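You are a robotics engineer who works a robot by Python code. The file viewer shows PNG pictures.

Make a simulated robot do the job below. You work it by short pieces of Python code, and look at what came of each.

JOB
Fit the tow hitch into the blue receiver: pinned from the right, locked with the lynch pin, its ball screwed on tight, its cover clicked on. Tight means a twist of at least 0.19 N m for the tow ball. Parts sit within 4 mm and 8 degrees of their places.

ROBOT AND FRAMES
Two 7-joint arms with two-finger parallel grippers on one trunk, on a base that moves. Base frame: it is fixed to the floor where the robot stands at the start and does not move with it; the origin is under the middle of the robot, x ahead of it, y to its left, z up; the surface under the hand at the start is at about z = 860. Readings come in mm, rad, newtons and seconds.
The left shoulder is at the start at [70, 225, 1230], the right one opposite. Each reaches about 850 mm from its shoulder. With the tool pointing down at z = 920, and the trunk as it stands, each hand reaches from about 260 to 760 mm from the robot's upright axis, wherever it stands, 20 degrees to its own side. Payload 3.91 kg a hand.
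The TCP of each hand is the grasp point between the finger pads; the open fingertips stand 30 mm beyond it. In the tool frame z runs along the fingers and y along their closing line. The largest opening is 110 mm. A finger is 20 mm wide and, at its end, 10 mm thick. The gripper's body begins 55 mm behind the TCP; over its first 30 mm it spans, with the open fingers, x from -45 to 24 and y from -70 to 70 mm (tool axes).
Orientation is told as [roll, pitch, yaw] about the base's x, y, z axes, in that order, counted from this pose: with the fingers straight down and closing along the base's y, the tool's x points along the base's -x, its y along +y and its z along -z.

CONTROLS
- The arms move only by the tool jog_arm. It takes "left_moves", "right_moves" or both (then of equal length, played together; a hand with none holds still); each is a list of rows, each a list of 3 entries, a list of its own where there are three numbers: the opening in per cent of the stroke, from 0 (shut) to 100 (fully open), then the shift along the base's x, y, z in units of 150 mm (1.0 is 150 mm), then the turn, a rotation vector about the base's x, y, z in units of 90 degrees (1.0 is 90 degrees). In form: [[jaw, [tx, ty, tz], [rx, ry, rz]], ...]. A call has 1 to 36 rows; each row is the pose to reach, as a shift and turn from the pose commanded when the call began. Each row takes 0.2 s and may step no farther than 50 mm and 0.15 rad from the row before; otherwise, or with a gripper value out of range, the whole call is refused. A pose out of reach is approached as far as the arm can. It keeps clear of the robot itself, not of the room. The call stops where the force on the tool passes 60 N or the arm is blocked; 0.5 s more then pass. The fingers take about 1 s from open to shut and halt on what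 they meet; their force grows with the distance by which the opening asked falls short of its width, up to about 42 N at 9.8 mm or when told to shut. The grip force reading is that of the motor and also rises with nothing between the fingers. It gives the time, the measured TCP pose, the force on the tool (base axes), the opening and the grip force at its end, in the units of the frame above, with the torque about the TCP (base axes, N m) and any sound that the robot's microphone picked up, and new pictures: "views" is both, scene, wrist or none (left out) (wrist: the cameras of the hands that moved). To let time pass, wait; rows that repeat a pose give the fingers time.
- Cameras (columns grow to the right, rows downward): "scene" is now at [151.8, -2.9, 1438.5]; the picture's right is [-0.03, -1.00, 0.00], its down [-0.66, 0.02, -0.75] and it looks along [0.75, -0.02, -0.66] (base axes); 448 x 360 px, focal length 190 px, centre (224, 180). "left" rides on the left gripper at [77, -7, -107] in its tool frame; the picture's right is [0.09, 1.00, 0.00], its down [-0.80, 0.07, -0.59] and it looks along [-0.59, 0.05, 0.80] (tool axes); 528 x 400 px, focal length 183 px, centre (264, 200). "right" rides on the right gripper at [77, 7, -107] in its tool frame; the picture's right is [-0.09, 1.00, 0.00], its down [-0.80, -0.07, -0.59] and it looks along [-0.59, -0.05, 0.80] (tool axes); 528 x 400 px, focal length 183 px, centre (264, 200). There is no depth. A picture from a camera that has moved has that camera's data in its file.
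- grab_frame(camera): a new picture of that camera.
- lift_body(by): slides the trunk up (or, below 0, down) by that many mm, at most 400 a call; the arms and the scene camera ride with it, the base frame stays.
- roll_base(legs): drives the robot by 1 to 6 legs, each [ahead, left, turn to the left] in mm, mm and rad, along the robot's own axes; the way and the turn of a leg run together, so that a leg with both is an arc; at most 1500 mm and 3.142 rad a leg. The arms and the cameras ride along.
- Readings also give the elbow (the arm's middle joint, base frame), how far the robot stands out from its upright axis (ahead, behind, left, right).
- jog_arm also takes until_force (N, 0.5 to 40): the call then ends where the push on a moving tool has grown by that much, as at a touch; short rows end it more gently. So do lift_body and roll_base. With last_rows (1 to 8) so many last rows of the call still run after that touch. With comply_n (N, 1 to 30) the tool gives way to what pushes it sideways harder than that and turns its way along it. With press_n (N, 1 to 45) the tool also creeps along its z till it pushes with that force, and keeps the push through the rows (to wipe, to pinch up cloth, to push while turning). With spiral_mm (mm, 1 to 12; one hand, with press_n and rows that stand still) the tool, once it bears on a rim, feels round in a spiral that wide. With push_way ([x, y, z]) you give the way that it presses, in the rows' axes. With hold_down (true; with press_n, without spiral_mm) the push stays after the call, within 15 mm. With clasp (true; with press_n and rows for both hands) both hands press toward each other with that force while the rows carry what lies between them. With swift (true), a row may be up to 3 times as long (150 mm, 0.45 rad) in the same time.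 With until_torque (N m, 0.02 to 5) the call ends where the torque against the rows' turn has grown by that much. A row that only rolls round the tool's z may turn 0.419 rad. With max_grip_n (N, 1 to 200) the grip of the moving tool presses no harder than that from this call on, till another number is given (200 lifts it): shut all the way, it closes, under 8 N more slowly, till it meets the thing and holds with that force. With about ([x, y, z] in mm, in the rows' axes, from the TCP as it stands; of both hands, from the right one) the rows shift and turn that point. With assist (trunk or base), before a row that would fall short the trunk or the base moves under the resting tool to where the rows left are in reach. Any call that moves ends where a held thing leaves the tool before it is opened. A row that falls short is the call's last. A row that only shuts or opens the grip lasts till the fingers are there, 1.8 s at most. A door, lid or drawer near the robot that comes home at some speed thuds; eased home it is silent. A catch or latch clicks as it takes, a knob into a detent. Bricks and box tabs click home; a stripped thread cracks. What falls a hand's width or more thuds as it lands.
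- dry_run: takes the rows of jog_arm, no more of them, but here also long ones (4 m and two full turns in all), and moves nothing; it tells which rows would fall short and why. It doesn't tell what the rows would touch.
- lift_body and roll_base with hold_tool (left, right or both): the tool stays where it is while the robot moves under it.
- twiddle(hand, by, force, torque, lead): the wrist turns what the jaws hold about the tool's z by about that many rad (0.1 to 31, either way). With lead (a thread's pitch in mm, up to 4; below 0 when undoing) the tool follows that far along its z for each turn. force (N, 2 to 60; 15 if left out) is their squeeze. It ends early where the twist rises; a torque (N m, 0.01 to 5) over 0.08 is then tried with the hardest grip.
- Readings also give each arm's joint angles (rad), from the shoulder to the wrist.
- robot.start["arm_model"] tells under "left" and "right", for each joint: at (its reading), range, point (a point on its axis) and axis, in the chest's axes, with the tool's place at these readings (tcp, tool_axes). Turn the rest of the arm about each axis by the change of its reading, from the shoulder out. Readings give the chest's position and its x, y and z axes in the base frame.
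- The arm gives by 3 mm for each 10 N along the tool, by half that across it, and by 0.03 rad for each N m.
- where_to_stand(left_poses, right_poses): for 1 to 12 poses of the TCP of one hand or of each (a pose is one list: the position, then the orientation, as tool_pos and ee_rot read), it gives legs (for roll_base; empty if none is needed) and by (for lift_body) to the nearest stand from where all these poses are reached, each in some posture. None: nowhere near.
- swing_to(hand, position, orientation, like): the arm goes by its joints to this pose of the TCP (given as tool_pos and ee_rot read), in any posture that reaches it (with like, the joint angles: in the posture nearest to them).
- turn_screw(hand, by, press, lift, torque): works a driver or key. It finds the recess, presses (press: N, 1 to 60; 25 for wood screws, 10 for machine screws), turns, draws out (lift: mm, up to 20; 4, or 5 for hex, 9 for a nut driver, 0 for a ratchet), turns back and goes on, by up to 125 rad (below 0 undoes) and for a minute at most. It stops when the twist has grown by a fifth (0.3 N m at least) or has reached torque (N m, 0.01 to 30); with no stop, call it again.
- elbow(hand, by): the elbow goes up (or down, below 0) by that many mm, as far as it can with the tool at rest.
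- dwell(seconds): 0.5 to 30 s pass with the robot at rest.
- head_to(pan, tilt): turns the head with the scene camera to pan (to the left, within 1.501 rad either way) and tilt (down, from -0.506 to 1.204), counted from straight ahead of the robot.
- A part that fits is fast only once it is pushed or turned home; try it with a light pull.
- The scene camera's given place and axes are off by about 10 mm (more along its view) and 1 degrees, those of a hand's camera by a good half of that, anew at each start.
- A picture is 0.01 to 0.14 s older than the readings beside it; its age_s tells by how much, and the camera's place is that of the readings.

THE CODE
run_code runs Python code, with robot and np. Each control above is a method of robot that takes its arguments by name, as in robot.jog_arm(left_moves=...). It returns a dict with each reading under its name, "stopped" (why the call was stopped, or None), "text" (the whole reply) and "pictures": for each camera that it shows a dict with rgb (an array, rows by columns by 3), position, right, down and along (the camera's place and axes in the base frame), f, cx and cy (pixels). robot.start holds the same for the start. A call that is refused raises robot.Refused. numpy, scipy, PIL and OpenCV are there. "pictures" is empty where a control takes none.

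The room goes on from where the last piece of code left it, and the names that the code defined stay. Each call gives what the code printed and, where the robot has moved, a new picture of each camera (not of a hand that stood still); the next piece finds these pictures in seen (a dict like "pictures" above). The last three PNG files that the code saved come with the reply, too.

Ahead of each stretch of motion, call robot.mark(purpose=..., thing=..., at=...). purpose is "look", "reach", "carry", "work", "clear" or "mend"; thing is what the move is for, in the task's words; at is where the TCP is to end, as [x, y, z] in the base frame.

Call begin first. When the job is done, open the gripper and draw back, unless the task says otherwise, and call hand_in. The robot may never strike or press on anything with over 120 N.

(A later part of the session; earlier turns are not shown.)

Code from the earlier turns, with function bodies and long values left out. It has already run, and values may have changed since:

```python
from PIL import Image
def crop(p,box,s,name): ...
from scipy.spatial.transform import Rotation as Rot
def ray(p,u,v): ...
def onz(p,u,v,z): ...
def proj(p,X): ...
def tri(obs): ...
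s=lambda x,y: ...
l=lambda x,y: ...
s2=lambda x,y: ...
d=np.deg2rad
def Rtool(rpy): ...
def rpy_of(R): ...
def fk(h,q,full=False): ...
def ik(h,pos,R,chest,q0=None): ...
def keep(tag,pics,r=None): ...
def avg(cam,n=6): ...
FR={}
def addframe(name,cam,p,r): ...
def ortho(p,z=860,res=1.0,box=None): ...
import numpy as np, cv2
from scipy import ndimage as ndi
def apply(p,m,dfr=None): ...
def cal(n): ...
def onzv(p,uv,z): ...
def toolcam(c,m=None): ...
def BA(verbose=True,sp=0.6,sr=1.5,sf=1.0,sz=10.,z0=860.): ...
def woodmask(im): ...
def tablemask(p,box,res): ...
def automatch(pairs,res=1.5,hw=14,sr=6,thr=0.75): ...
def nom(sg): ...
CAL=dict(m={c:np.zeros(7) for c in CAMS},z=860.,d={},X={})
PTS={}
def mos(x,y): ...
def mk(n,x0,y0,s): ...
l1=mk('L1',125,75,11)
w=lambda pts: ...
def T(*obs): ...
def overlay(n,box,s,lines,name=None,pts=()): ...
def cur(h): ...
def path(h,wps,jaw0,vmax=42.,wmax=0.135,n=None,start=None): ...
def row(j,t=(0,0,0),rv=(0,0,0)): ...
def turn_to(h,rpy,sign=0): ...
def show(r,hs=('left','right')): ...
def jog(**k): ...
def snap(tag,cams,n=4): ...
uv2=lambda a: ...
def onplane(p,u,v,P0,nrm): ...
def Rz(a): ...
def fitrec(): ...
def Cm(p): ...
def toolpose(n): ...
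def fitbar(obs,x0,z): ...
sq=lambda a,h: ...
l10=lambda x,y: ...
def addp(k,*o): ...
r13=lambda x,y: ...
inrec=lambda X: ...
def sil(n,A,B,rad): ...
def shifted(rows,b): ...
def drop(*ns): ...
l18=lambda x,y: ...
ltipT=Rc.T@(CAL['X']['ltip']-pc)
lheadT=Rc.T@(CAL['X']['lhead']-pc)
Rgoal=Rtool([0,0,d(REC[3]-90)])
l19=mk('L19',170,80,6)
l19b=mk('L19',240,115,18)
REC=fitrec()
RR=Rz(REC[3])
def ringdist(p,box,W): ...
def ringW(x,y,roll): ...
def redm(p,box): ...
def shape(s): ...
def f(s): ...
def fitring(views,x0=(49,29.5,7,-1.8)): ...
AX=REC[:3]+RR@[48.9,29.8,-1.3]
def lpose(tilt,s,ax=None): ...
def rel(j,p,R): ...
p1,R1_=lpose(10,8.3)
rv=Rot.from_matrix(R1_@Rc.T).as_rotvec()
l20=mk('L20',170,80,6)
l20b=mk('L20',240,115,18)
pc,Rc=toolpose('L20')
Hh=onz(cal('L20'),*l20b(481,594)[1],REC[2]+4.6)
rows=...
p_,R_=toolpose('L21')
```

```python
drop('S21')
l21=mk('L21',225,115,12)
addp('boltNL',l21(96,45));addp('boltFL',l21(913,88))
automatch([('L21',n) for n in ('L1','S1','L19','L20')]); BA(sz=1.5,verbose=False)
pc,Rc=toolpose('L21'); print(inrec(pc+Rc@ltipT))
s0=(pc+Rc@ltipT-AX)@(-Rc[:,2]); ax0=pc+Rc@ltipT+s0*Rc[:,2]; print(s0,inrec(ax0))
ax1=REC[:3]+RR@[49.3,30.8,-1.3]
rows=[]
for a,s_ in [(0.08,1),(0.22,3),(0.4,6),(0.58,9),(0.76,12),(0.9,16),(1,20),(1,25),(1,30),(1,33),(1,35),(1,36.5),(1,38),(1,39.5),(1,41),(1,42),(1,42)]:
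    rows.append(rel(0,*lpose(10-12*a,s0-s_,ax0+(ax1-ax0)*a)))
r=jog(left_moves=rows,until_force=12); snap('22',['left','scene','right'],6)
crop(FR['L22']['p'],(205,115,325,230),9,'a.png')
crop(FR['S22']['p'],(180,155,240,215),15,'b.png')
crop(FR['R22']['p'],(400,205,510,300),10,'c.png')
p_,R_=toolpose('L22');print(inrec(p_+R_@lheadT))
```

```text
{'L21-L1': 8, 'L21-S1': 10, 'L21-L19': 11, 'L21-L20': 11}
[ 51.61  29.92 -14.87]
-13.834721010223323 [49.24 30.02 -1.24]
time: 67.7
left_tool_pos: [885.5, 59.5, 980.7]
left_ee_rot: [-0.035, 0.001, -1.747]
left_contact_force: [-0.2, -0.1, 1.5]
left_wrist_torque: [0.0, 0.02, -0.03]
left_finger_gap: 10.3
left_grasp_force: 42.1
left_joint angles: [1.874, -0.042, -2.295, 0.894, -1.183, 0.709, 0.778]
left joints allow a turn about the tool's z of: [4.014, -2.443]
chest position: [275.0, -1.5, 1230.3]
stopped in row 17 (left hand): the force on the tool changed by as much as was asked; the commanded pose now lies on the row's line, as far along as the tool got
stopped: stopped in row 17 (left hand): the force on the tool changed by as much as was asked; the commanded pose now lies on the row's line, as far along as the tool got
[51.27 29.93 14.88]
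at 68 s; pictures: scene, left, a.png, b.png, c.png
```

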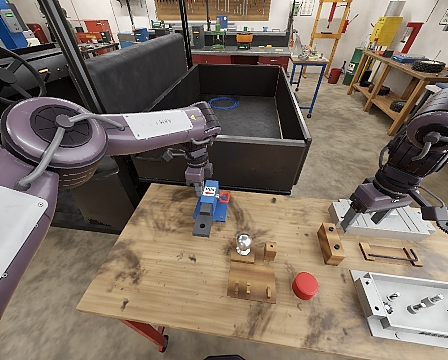

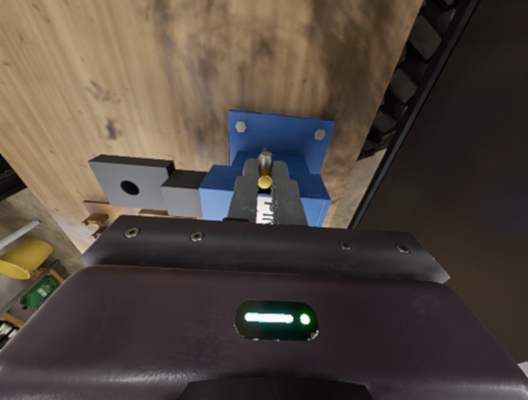

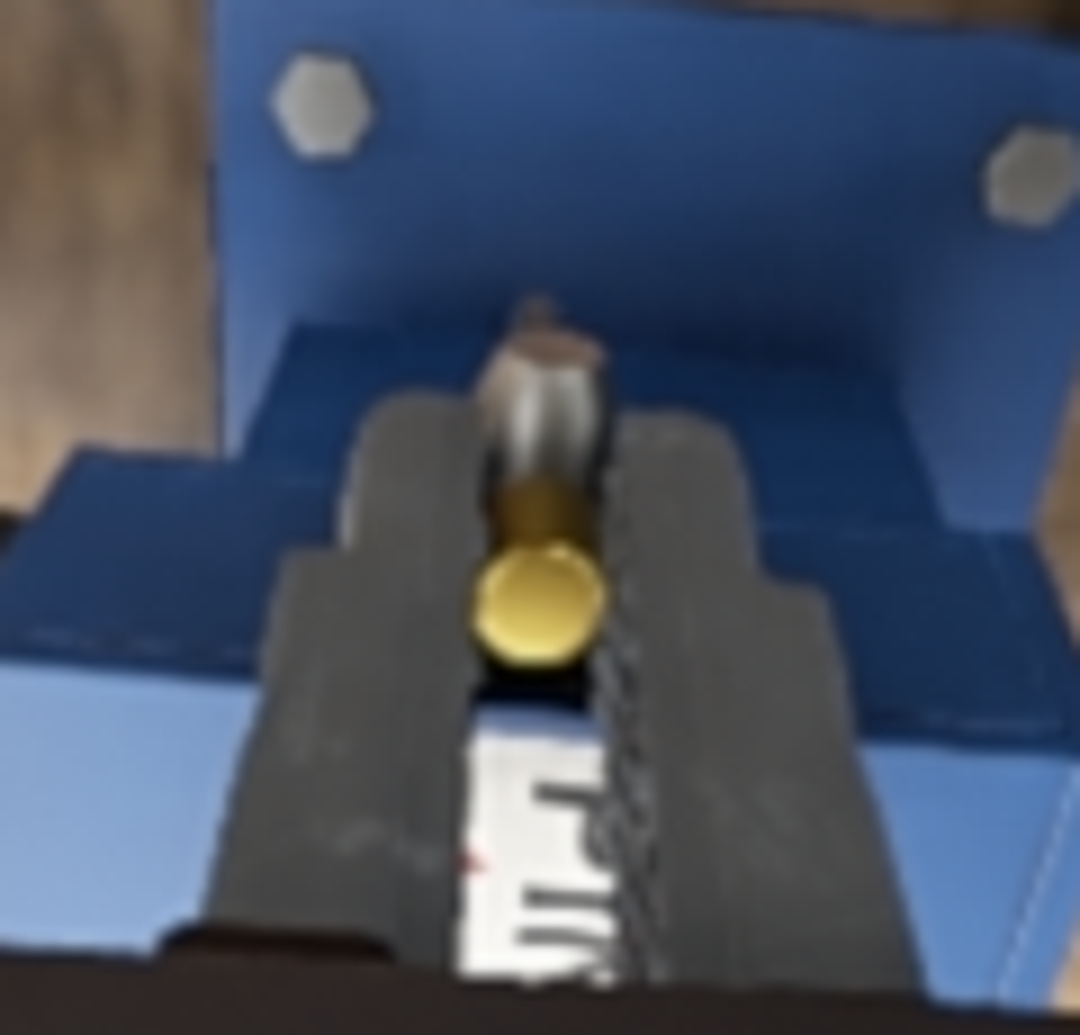

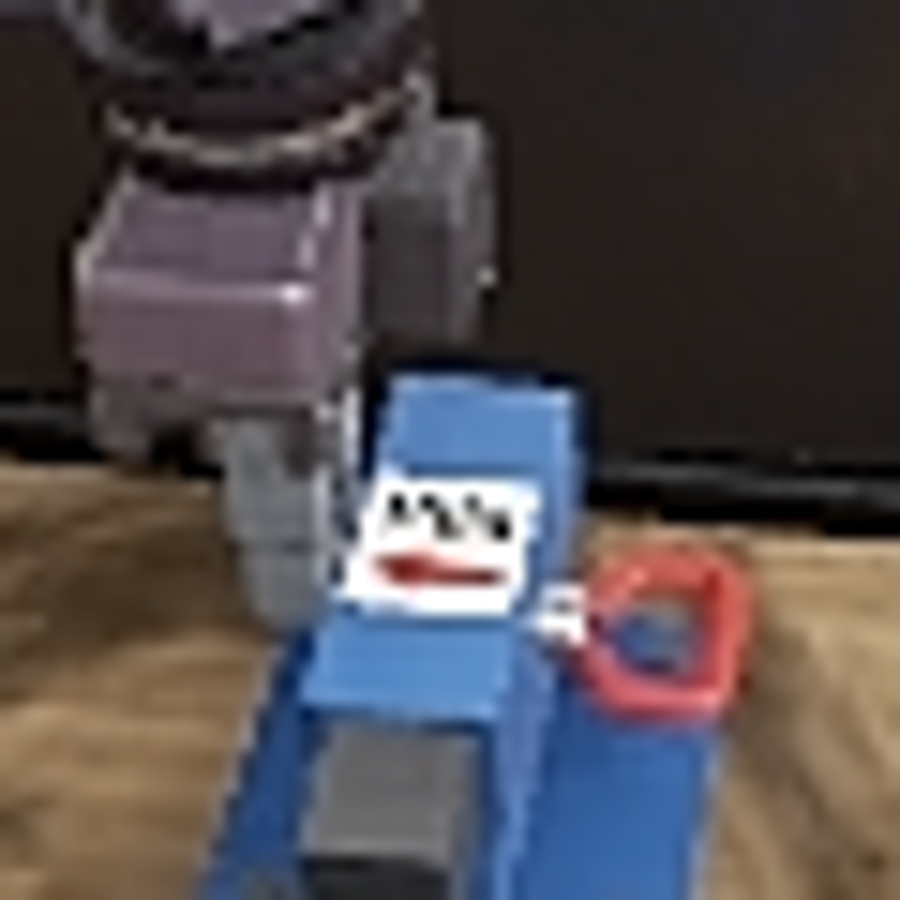

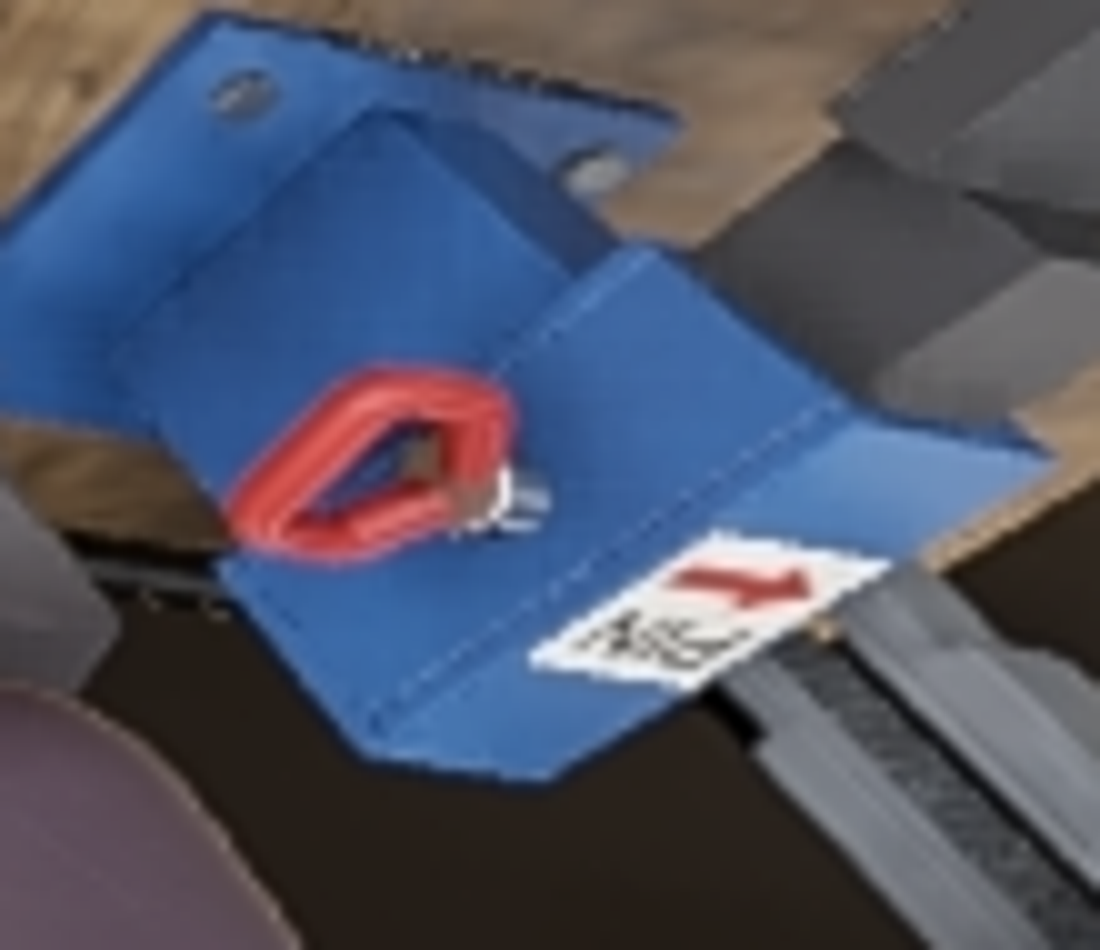

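```python
l22=mk('L22',205,115,9)
addp('boltNL',l22(322,105));addp('boltFL',l22(1034,177))
automatch([('L22',n) for n in ('L1','S1','L19')]+[('S22','S1'),('R22','R19'),('R22','R1')]); BA(sz=1.5,verbose=False)
pc,Rc=toolpose('L22'); print('head top',inrec(pc+Rc@lheadT),rpy_of(Rc))
fitring([('R22',(420,236,455,265),2.5),('S22',(216,188,233,206),4)],(49,30,3,-2))
def darkc(n,u,v,h=13):
    g=FR[n]['p']['rgb'][v-h:v+h+1,u-h:u+h+1].astype(float).mean(2); bg=np.median(np.r_[g[0],g[-1],g[:,0],g[:,-1]])
    w_=np.clip((0.85*bg-g)/(0.45*bg),0,1); return n,np.array(ndi.center_of_mass(w_))[::-1]+[u-h+.5,v-h+.5]
ob=[darkc('L22',129,187),darkc('L19',157,162,11),darkc('L20',153,171,12),darkc('L21',139,181),darkc('R15',399,222,11)]
TH,e=T(*ob); print('tongue hole',TH,inrec(TH),e)
BC=np.array([707.5,-75,931.]);BRAD=23.8
def sphere_outline(p,C,rad):
    v=C-p['position'];D_=np.linalg.norm(v);v/=D_;a=np.cross(v,[1,0,0]);a/=np.linalg.norm(a);b=np.cross(v,a);t=np.linspace(0,2*np.pi,73)
    return C-v*rad**2/D_+rad*np.sqrt(1-(rad/D_)**2)*(np.outer(np.cos(t),a)+np.outer(np.sin(t),b))
def circ(C,rad,R=np.eye(3)):
    t=np.linspace(0,2*np.pi,73); return np.array(C)+rad*np.stack([np.cos(t),np.sin(t),0*t],1)@R.T
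def ballviews(BC,BRAD,FC,FRAD):
    ims=[]
    for n in ('L16','L18','R14','L7','L4','L8'):
        c=proj(cal(n),BC-[0,0,15])[0].round().astype(int); c=np.clip(c,[60,60],[468,340]); box=(c[0]-60,c[1]-60,c[0]+60,c[1]+60)
        ims.append(overlay(n,box,5,[sphere_outline(cal(n),BC,BRAD),circ(FC,FRAD)]))
    Image.fromarray(np.vstack([np.hstack(ims[:3]),np.hstack(ims[3:])])).save('a.png')
ballviews(BC,BRAD,[707.5,-75,878],20)
```

```text
{'L22-L1': 9, 'L22-S1': 10, 'L22-L19': 12, 'S22-S1': 58, 'R22-R19': 17, 'R22-R1': 15}
head top [51.42 29.69 15.32] [-0.03  0.   -1.75]
x,y,roll,z [50.26 29.73  3.91 -1.55] 0.12285918918668558
tongue hole [755.21  46.97 942.59] [-74.84  -1.13  -1.65] [[0.0, 0.2], [0.0, -0.1], [-0.1, -0.1], [0.1, 0.0], [0.1, -0.0]]
at 68 s; pictures: a.png
```

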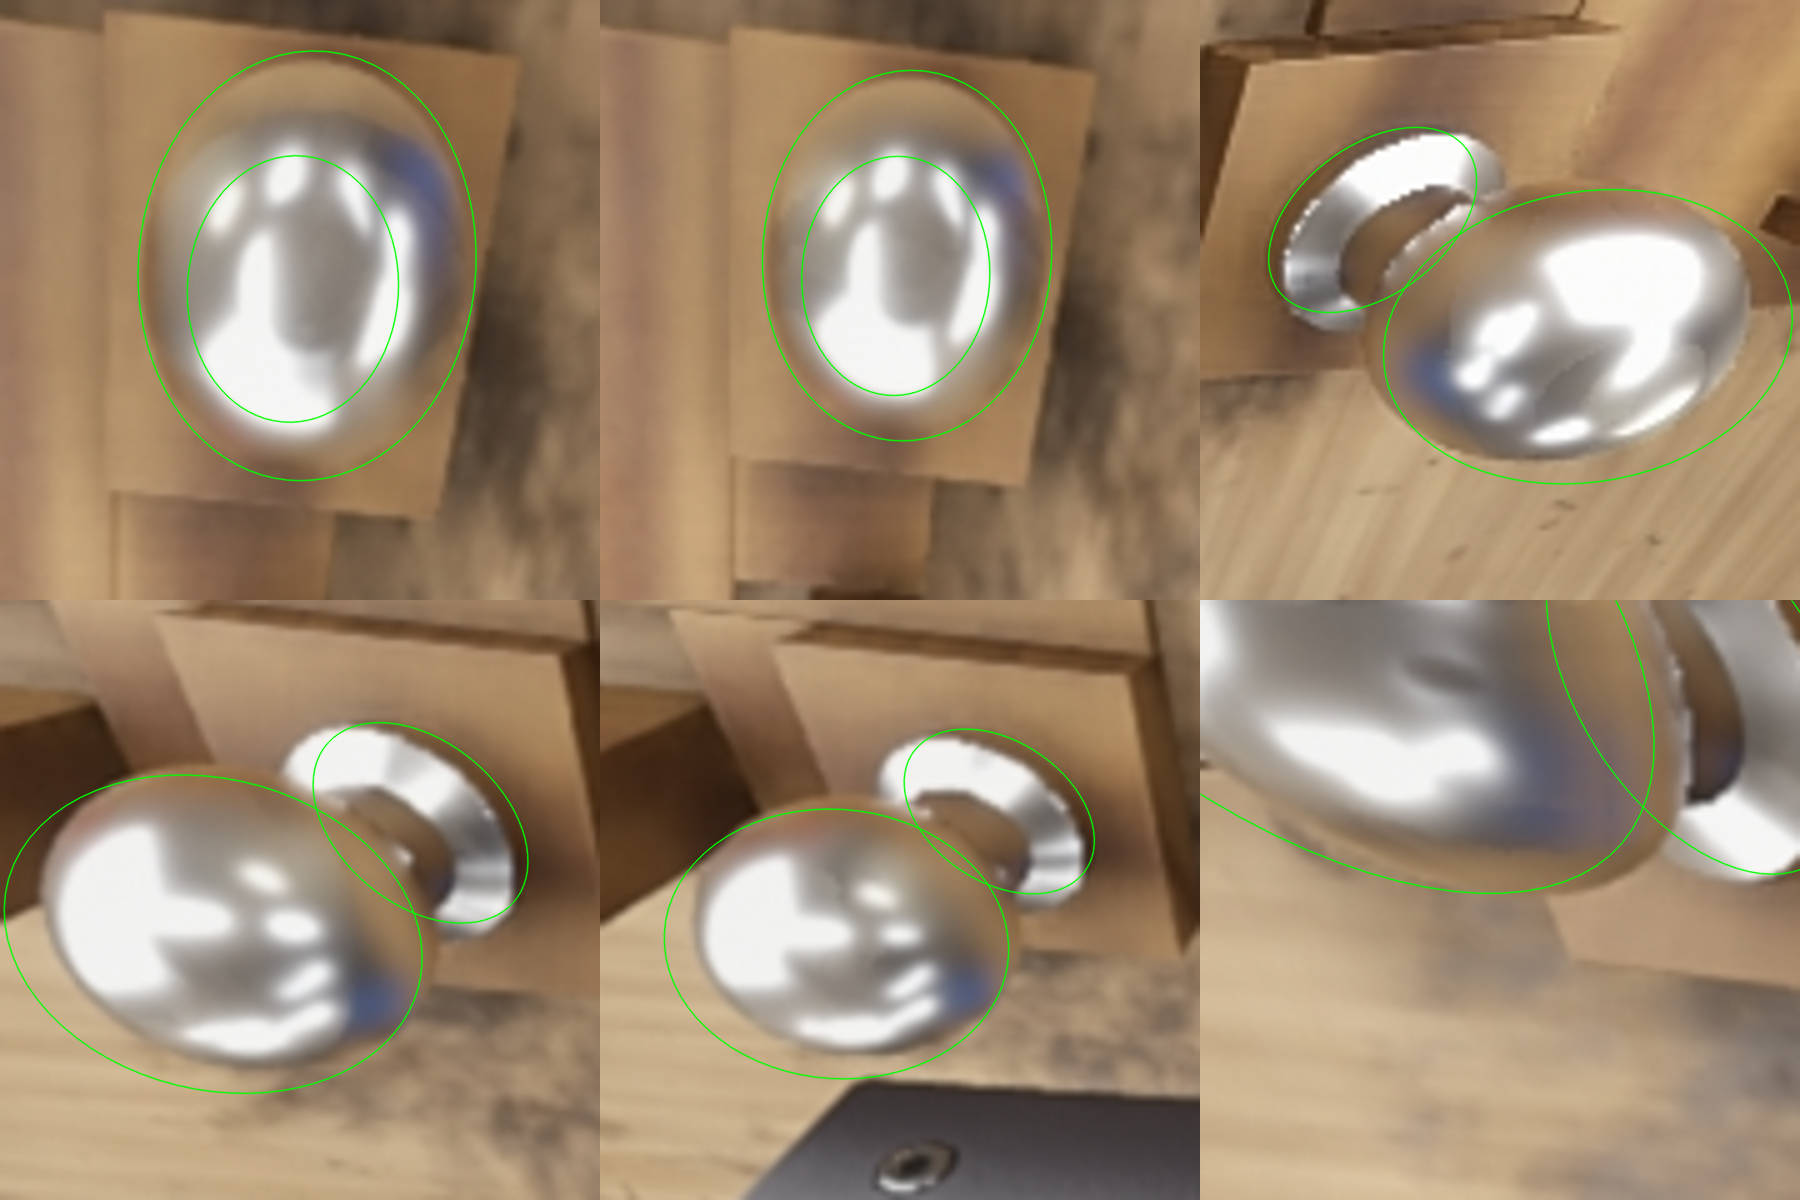

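```python
robot.mark(purpose='clear',thing='lynch pin',at=(pc+[0,5,45]).tolist())
b=RR@[-1.4,1.3,0]
r=jog(left_moves=[row(0,b*0.6),row(0,b),row(0,b),row(25,b),row(25,b)]); snap('23',['left','scene','right'],6)
for n in ('R23','S23','L23'): CAL['d'][n]=np.zeros(6)
drop('S22','R22','R18')if False else None
automatch([('S23','S1'),('R23','R19'),('R23','R1'),('L23','L22'),('L23','L19')]); BA(sz=1.5,verbose=False)
fitring([('R23',(420,236,455,265),2.5),('S23',(216,188,233,206),4)],(49,30,3,-2))
crop(FR['L23']['p'],(205,115,325,230),9,'b.png')
ballviews(np.array([707.5,-75.2,926.5]),23.4,[707.5,-75.2,882],20)
```

```text
time: 69.2
left_tool_pos: [884.9, 61.3, 978.3]
left_ee_rot: [-0.032, 0.001, -1.744]
left_contact_force: [-0.5, -0.2, 0.4]
left_mean force: [0.17, -0.33, 0.92]
left_wrist_torque: [0.0, 0.0, 0.01]
left_finger_gap: 27.2
left_grasp_force: 0.1
left_joint angles: [1.878, -0.03, -2.286, 0.913, -1.182, 0.695, 0.785]
left joints allow a turn about the tool's z of: [4.014, -2.443]
chest position: [275.5, -1.6, 1230.3]
stopped: None
{'S23-S1': 59, 'R23-R19': 13, 'R23-R1': 12, 'L23-L22': 14, 'L23-L19': 12}
x,y,roll,z [49.28 30.63 10.16 -1.42] 0.12184513212714282
at 69 s; pictures: scene, left, b.png, a.png
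```

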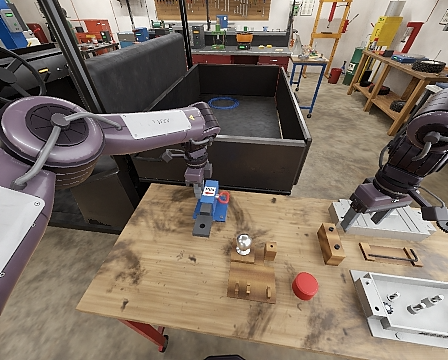

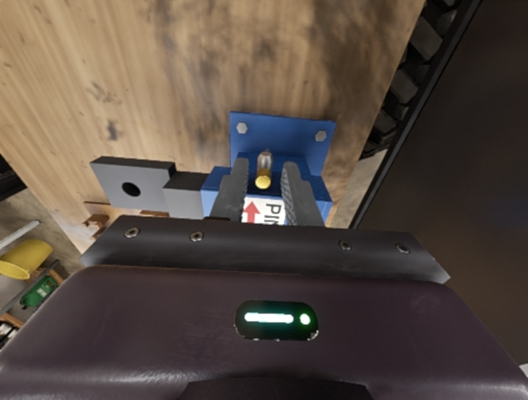

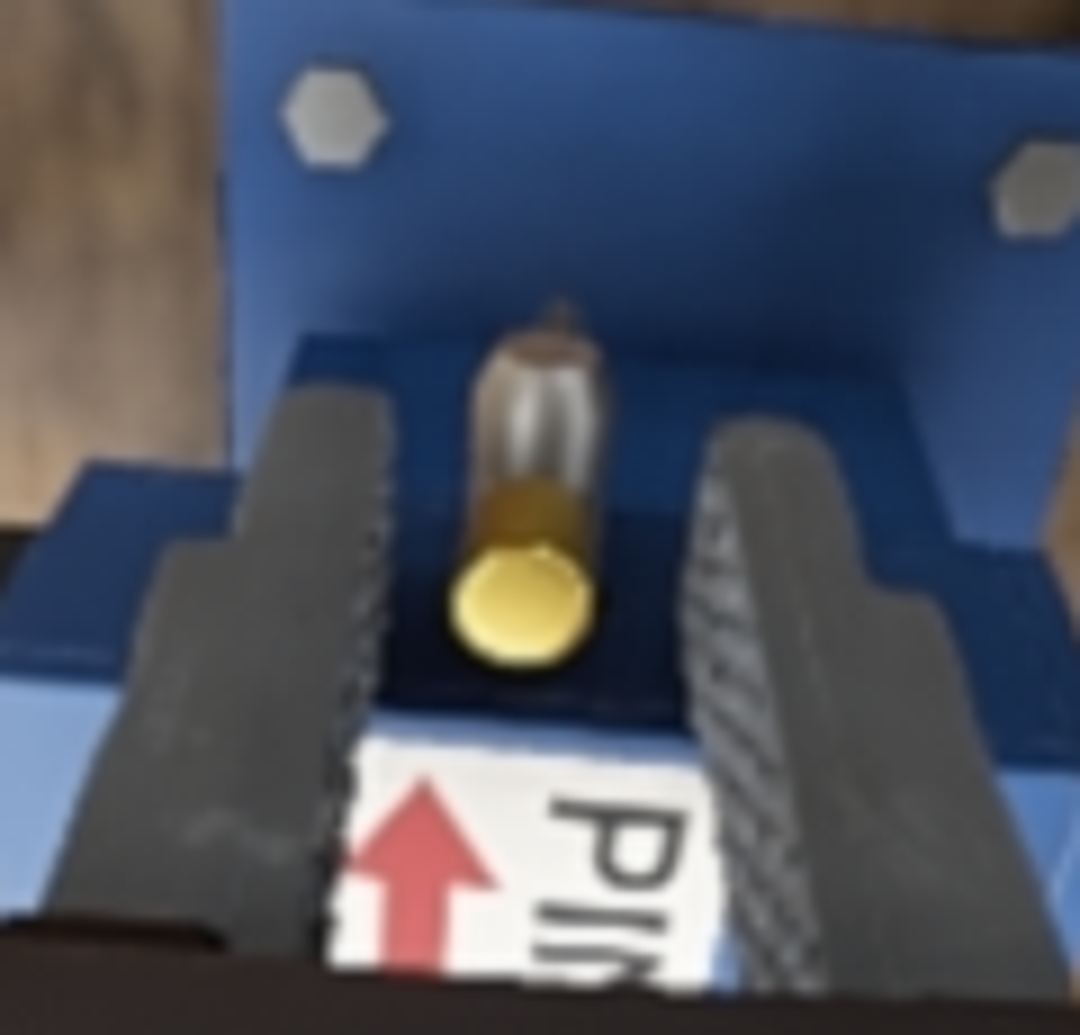

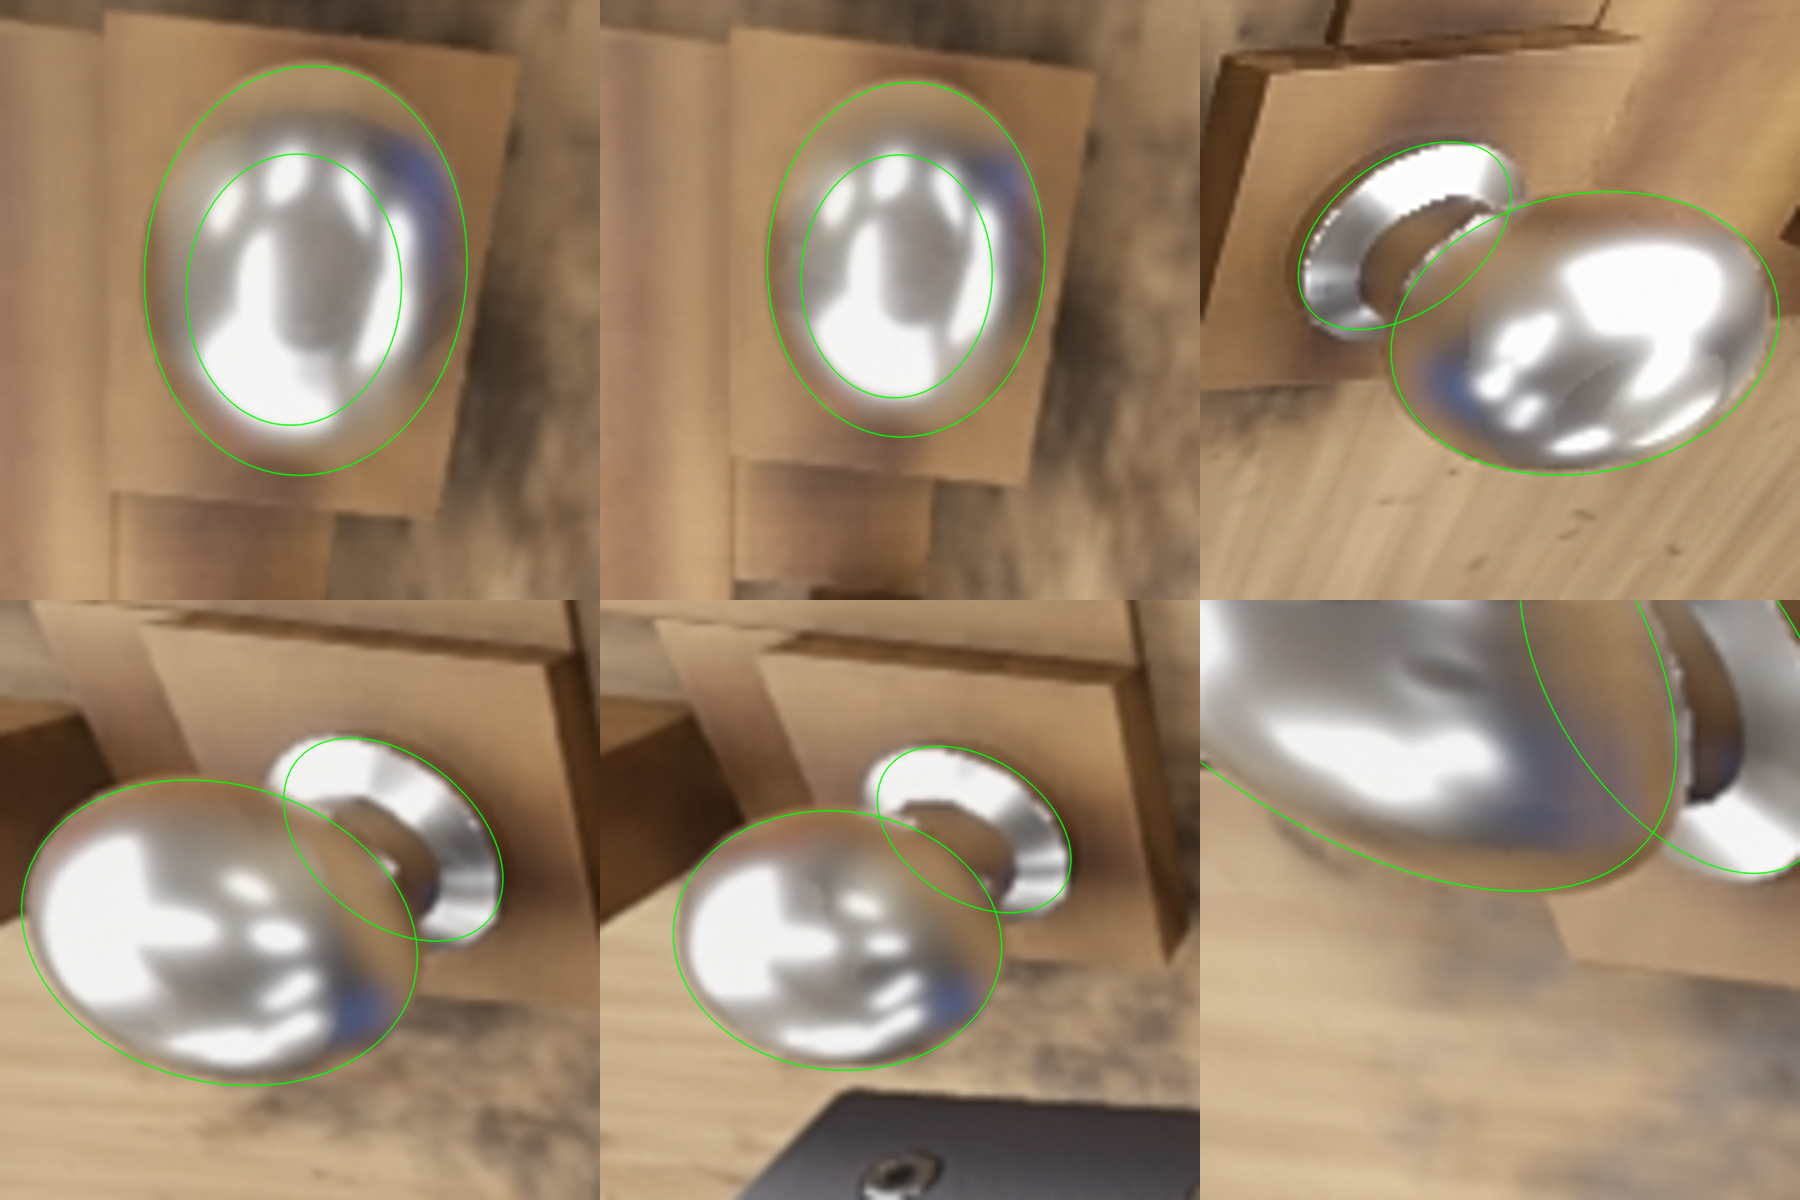

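```python
l23=mk('L23',205,115,9)
addp('boltNL',l23(333,117));addp('boltFL',l23(1041,190)); BA(sz=1.5,verbose=False)
pc,Rc=toolpose('L23')
print('held head would be',inrec(pc+Rc@lheadT),'head',inrec(onz(cal('L23'),*l23(522,605)[1],REC[2]+16)),'tip',inrec(onz(cal('L23'),*l23(562,310)[1],REC[2]-51)),'pin end',inrec(onz(cal('L23'),*l23(546,348)[1],REC[2]-1.7)))
ax_now=pc+Rc@[-3.8,0.39,37.5]; print(inrec(ax_now))
axp=inrec(ax_now); ax1=REC[:3]+RR@[49.1,axp[1],axp[2]+0.3]
def lpose2(tilt):
    R=Rot.from_rotvec(-d(tilt)*RR[:,1]).as_matrix()@Rgoal; return ax1-R@[-3.8,0.39,37.5],R
robot.mark(purpose='mend',thing='pin',at=lpose2(0)[0].tolist())
rows=[rel(0,*lpose2(t)) for t in (-1,-1,-1,-1,-2.5,-5,-7.5,-9.3,-10)]
r=jog(left_moves=rows); snap('24',['left','scene','right'],6)
drop('S22','R22','R18','S19')
automatch([('S24','S1'),('R24','R19'),('R24','R1'),('L24','L22'),('L24','L19')]) 
for k in list(PTS):
    for n in list(PTS[k]):
        if n not in FR: PTS[k].pop(n)
    if len(PTS[k])<2: PTS.pop(k)
BA(sz=1.5,verbose=False)
fitring([('R24',(420,236,455,265),2.5),('S24',(216,188,233,206),4)],(49,30,3,-2))
pc,Rc=toolpose('L24'); print(inrec(pc+Rc@[-3.8,0.39,37.5]))
crop(FR['L24']['p'],(205,115,325,230),9,'b.png')
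```

```text
held head would be [49.68 30.52 14.79] head [47.96 30.44 16.  ] tip [ 50.12  31.44 -51.  ] pin end [48.11 46.67 -1.7 ]
[49.14 30.7  -2.46]
time: 71.4
left_tool_pos: [888.1, 59.7, 979.4]
left_ee_rot: [-0.149, -0.006, -1.745]
left_contact_force: [1.1, 1.4, 1.6]
left_wrist_torque: [0.02, -0.03, -0.02]
left_finger_gap: 10.3
left_grasp_force: 41.6
left_joint angles: [1.81, -0.211, -2.532, 0.628, -1.229, 1.035, 0.658]
left hand out of reach, approached as far as the arm can: row 9 (row 9: joint 3 at its end (1 is at the shoulder); short by 4.0 mm and 0.035 rad)
left joints allow a turn about the tool's z of: [3.665, -2.618]
chest position: [274.1, -2.0, 1229.5]
stopped: None
{'S24-S1': 58, 'R24-R19': 16, 'R24-R1': 14, 'L24-L22': 16, 'L24-L19': 15}
x,y,roll,z [51.11 29.68  0.29 -1.62] 0.11923937560472771
[49.   29.67 -1.33]
at 71 s; pictures: scene, left, b.png
```

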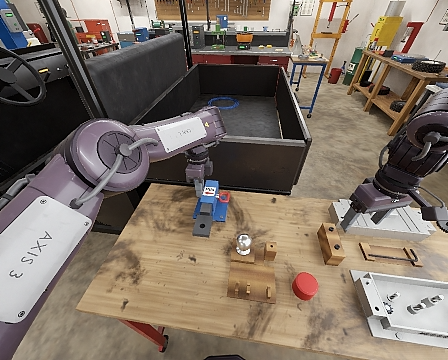

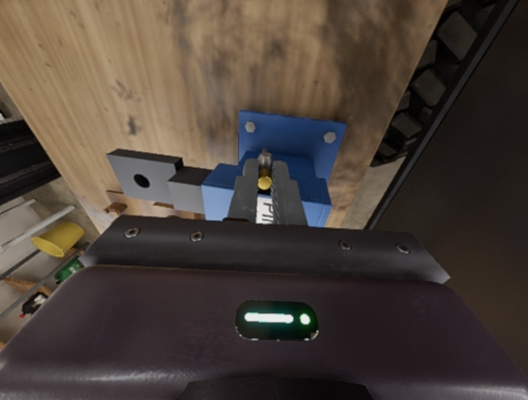

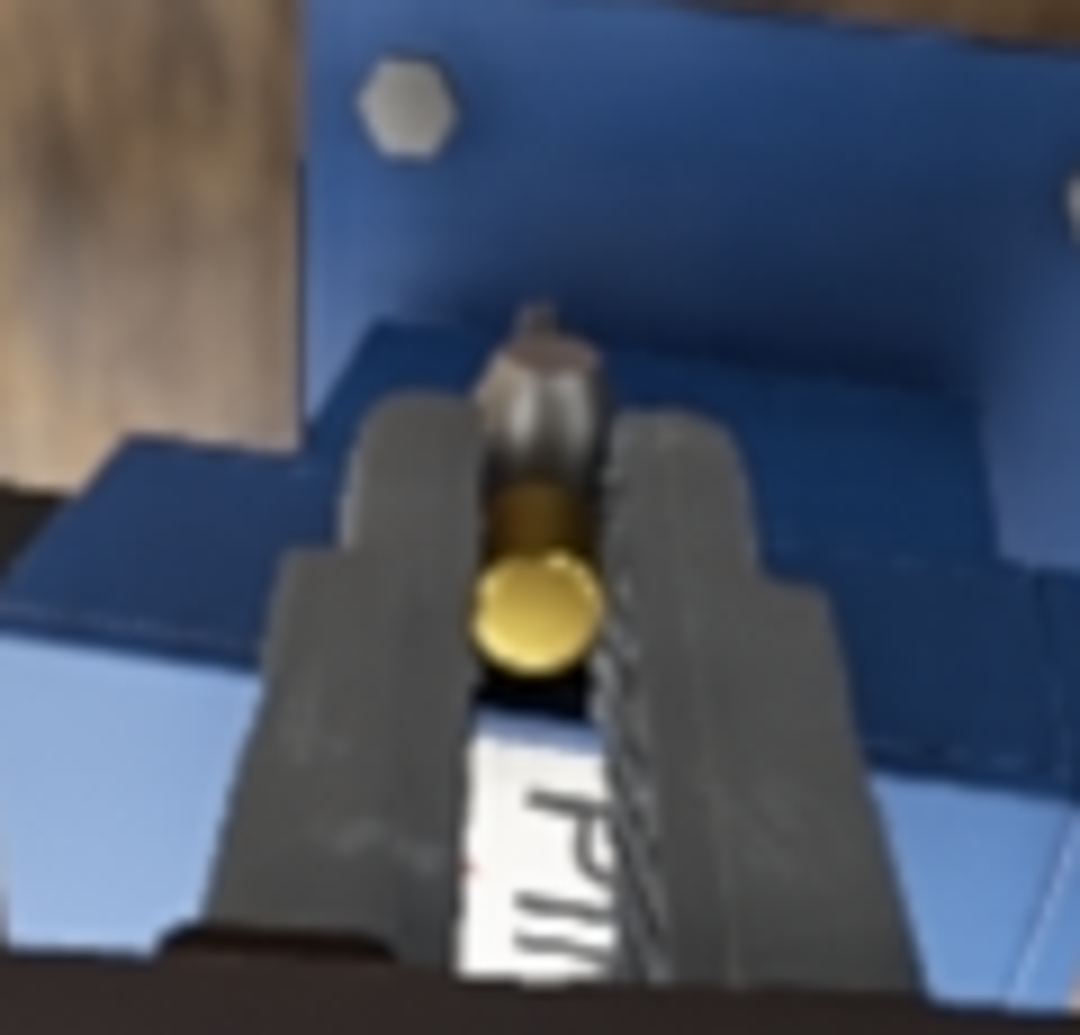

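```python
AXT=np.array([-3.8,0.39,37.5]); ax_now=pc+Rc@AXT
def lrel(j,dt,dx,dy=0,dz=0):
    R=Rot.from_rotvec(-d(dt)*RR[:,1]).as_matrix()@Rc; return rel(j,ax_now+RR@[dx,dy,dz]-R@AXT,R)
r=jog(left_moves=[lrel(0,*a) for a in ((1.5,0.5),(2.3,1.2),(2.5,1.9),(2.5,2.6),(2.5,3.2),(2.5,3.2))],until_force=6)
print(RR.T@r['left_contact_force'])
def pincheck(t,prev):
    snap(t,['left','scene','right'],6); drop('S'+prev,'R'+prev)
    automatch([('S'+t,'S1'),('R'+t,'R19'),('R'+t,'R1'),('L'+t,'L22'),('L'+t,'L19')]); BA(sz=1.5,verbose=False)
    x=fitring([('R'+t,(420,236,455,265),2.5),('S'+t,(216,188,233,206),4)],(49,30,3,-2))
    crop(FR['L'+t]['p'],(205,115,325,230),9,'b.png'); return x
pincheck('25','24')
pc,Rc=toolpose('L25'); print(inrec(pc+Rc@AXT),np.rad2deg(rpy_of(Rc)))
```

```text
time: 72.9
left_tool_pos: [887.4, 59.4, 979.3]
left_ee_rot: [-0.11, -0.005, -1.746]
left_contact_force: [-0.6, 0.6, 1.8]
left_wrist_torque: [0.06, 0.02, -0.02]
left_finger_gap: 10.3
left_grasp_force: 41.7
left_joint angles: [1.826, -0.155, -2.421, 0.695, -1.241, 0.904, 0.672]
left joints allow a turn about the tool's z of: [3.84, -2.443]
chest position: [273.8, -2.1, 1229.5]
stopped: None
[-0.69  0.49  1.8 ]
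{'S25-S1': 59, 'R25-R19': 15, 'R25-R1': 13, 'L25-L22': 15, 'L25-L19': 17}
x,y,roll,z [51.22 28.3  -7.01 -1.57] 0.11680576646186892
[50.76 29.63 -1.63] [  -6.25   -0.35 -100.17]
at 73 s; pictures: scene, b.png
```

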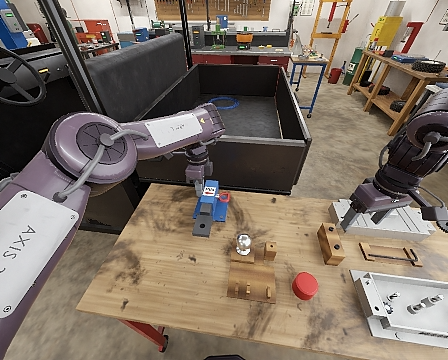

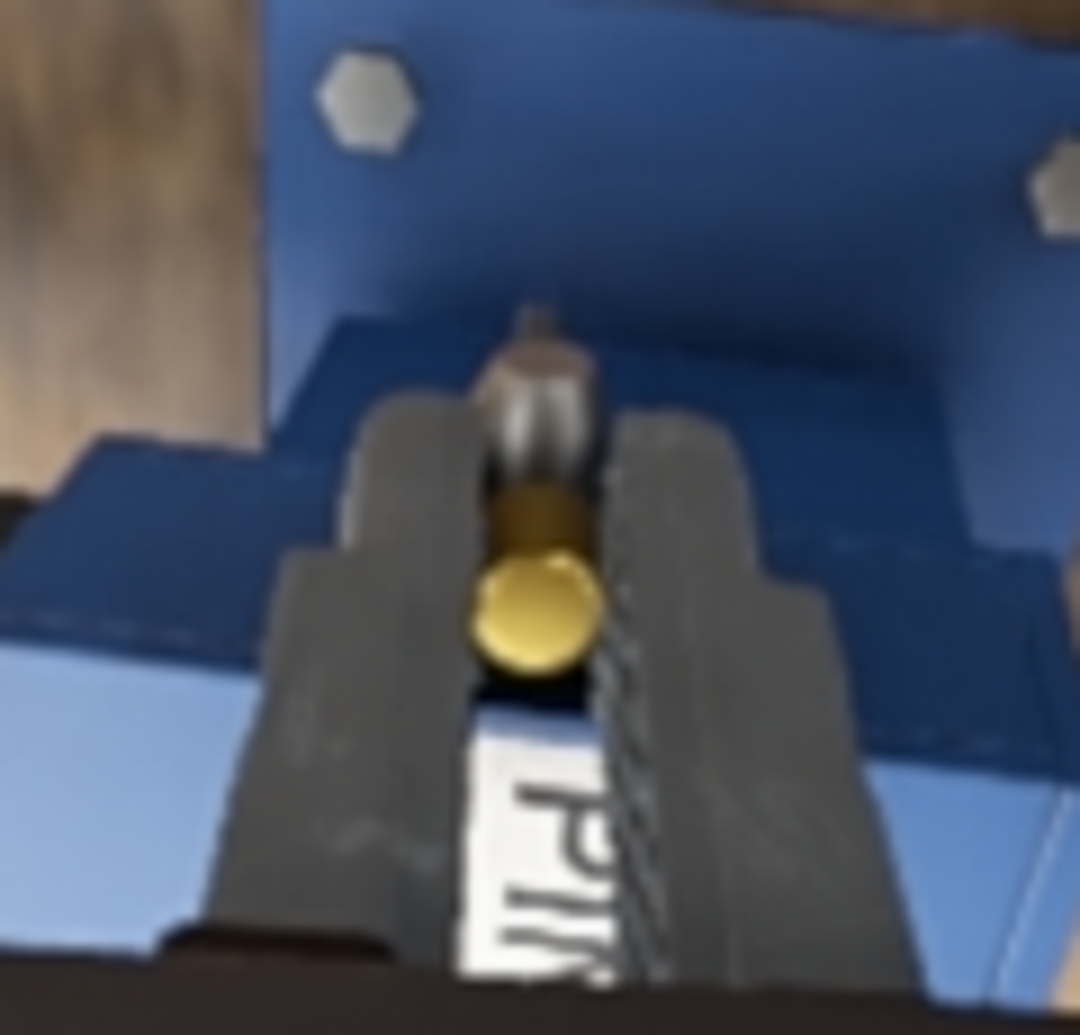

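```python
ax_now=pc+Rc@AXT
r=jog(left_moves=[lrel(0,*a) for a in ((1,0.7,0.6),(2,1.5,1.2),(2.5,2.3,1.8),(2.5,3.0,2.4),(2.5,3.6,2.8),(2.5,3.6,2.8),(2.5,3.6,2.8))])
print(RR.T@r['left_mean force'])
pincheck('26','25')
pc,Rc=toolpose('L26'); print(inrec(pc+Rc@AXT),np.rad2deg(rpy_of(Rc)))
```

```text
time: 74.3
left_tool_pos: [887.8, 61.1, 979.4]
left_ee_rot: [-0.066, -0.006, -1.741]
left_contact_force: [-4.6, -1.0, 1.7]
left_mean force: [-4.12, -1.03, 2.25]
left_wrist_torque: [-0.02, 0.17, 0.0]
left_finger_gap: 10.3
left_grasp_force: 42.0
left_joint angles: [1.843, -0.084, -2.321, 0.789, -1.229, 0.775, 0.712]
left joints allow a turn about the tool's z of: [4.014, -2.443]
chest position: [272.8, -2.2, 1228.8]
stopped: None
[-3.88 -1.73  2.25]
{'S26-S1': 59, 'R26-R19': 18, 'R26-R1': 18, 'L26-L22': 15, 'L26-L19': 13}
x,y,roll,z [47.83 29.64 -5.07 -1.37] 0.11848296916323271
[52.13 30.91 -1.5 ] [ -3.82  -0.48 -99.9 ]
at 74 s; pictures: scene, b.png
```

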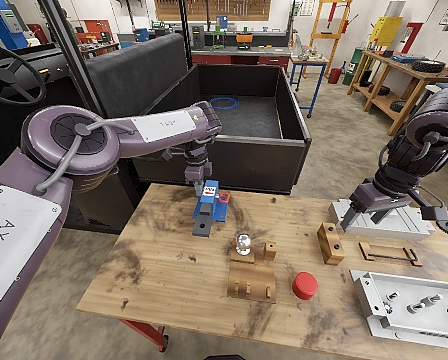

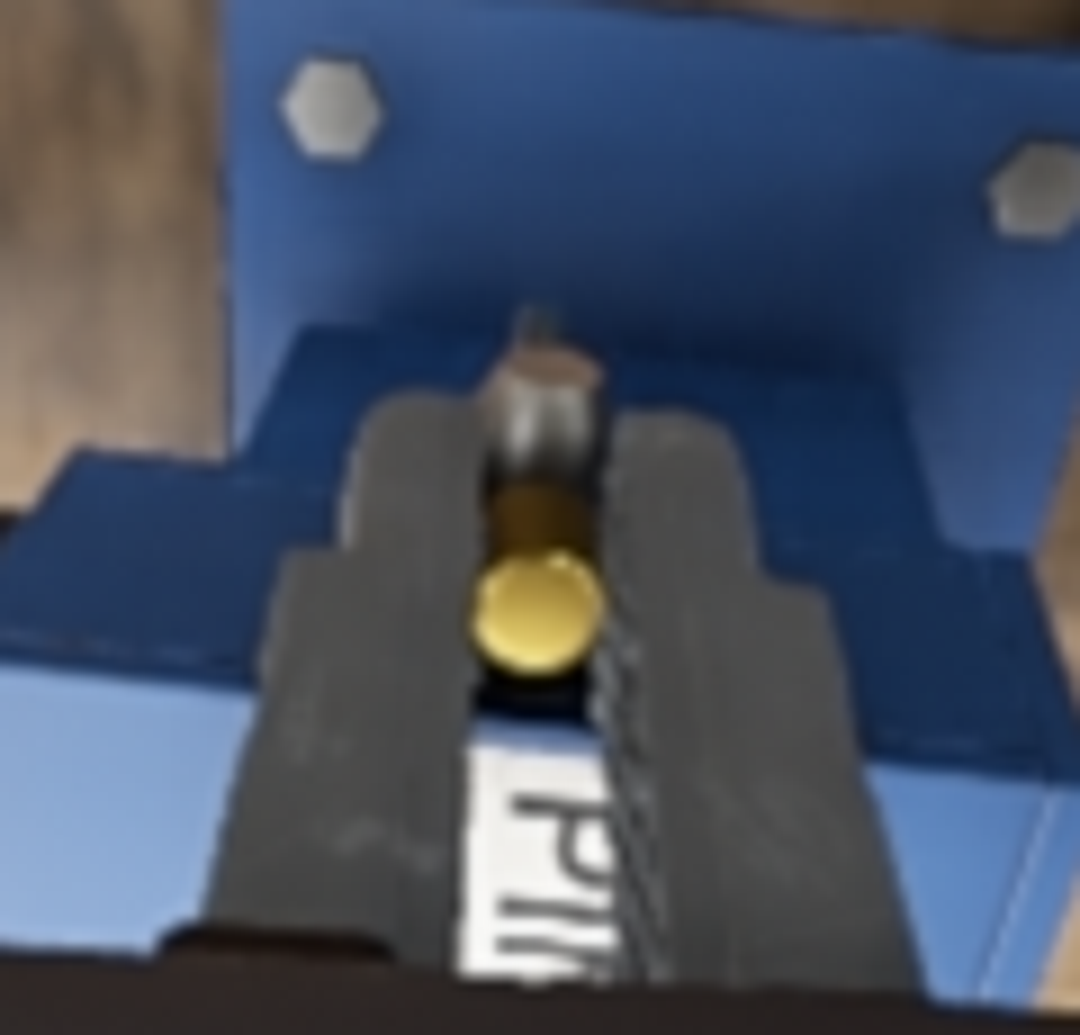

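```python
ax_now=pc+Rc@AXT
robot.mark(purpose='clear',thing='lynch pin',at=(pc+[0,5,45]).tolist())
r=jog(left_moves=[lrel(0,*a) for a in ((1.5,-0.6,0.5),(3,-1.6,0.8),(3.6,-2.6,0.8))]+[lrel(27,3.6,-2.6,0.8)]*2)
pincheck('27','26')
pc,Rc=toolpose('L27'); print(inrec(pc+Rc@AXT),np.rad2deg(rpy_of(Rc)))
ballviews(np.array([707.6,-75.2,925.5]),23.4,[707.6,-75.2,883.5],20.3)
```

```text
time: 76.0
left_tool_pos: [884.9, 63.4, 978.8]
left_ee_rot: [-0.001, -0.006, -1.744]
left_contact_force: [0.4, -0.9, 0.0]
left_mean force: [-0.07, 0.05, -0.17]
left_wrist_torque: [0.01, 0.0, 0.0]
left_finger_gap: 29.3
left_grasp_force: 0.0
left_joint angles: [1.873, 0.023, -2.22, 0.962, -1.189, 0.609, 0.787]
left joints allow a turn about the tool's z of: [4.014, -2.443]
chest position: [275.3, -3.0, 1229.4]
stopped: None
{'S27-S1': 59, 'R27-R19': 16, 'R27-R1': 16, 'L27-L22': 16, 'L27-L19': 13}
x,y,roll,z [48.12 30.36 -2.66 -1.48] 0.12105930038798343
[51.06 32.7  -1.56] [ -0.02  -0.34 -99.97]
at 76 s; pictures: scene, left, b.png, a.png
```

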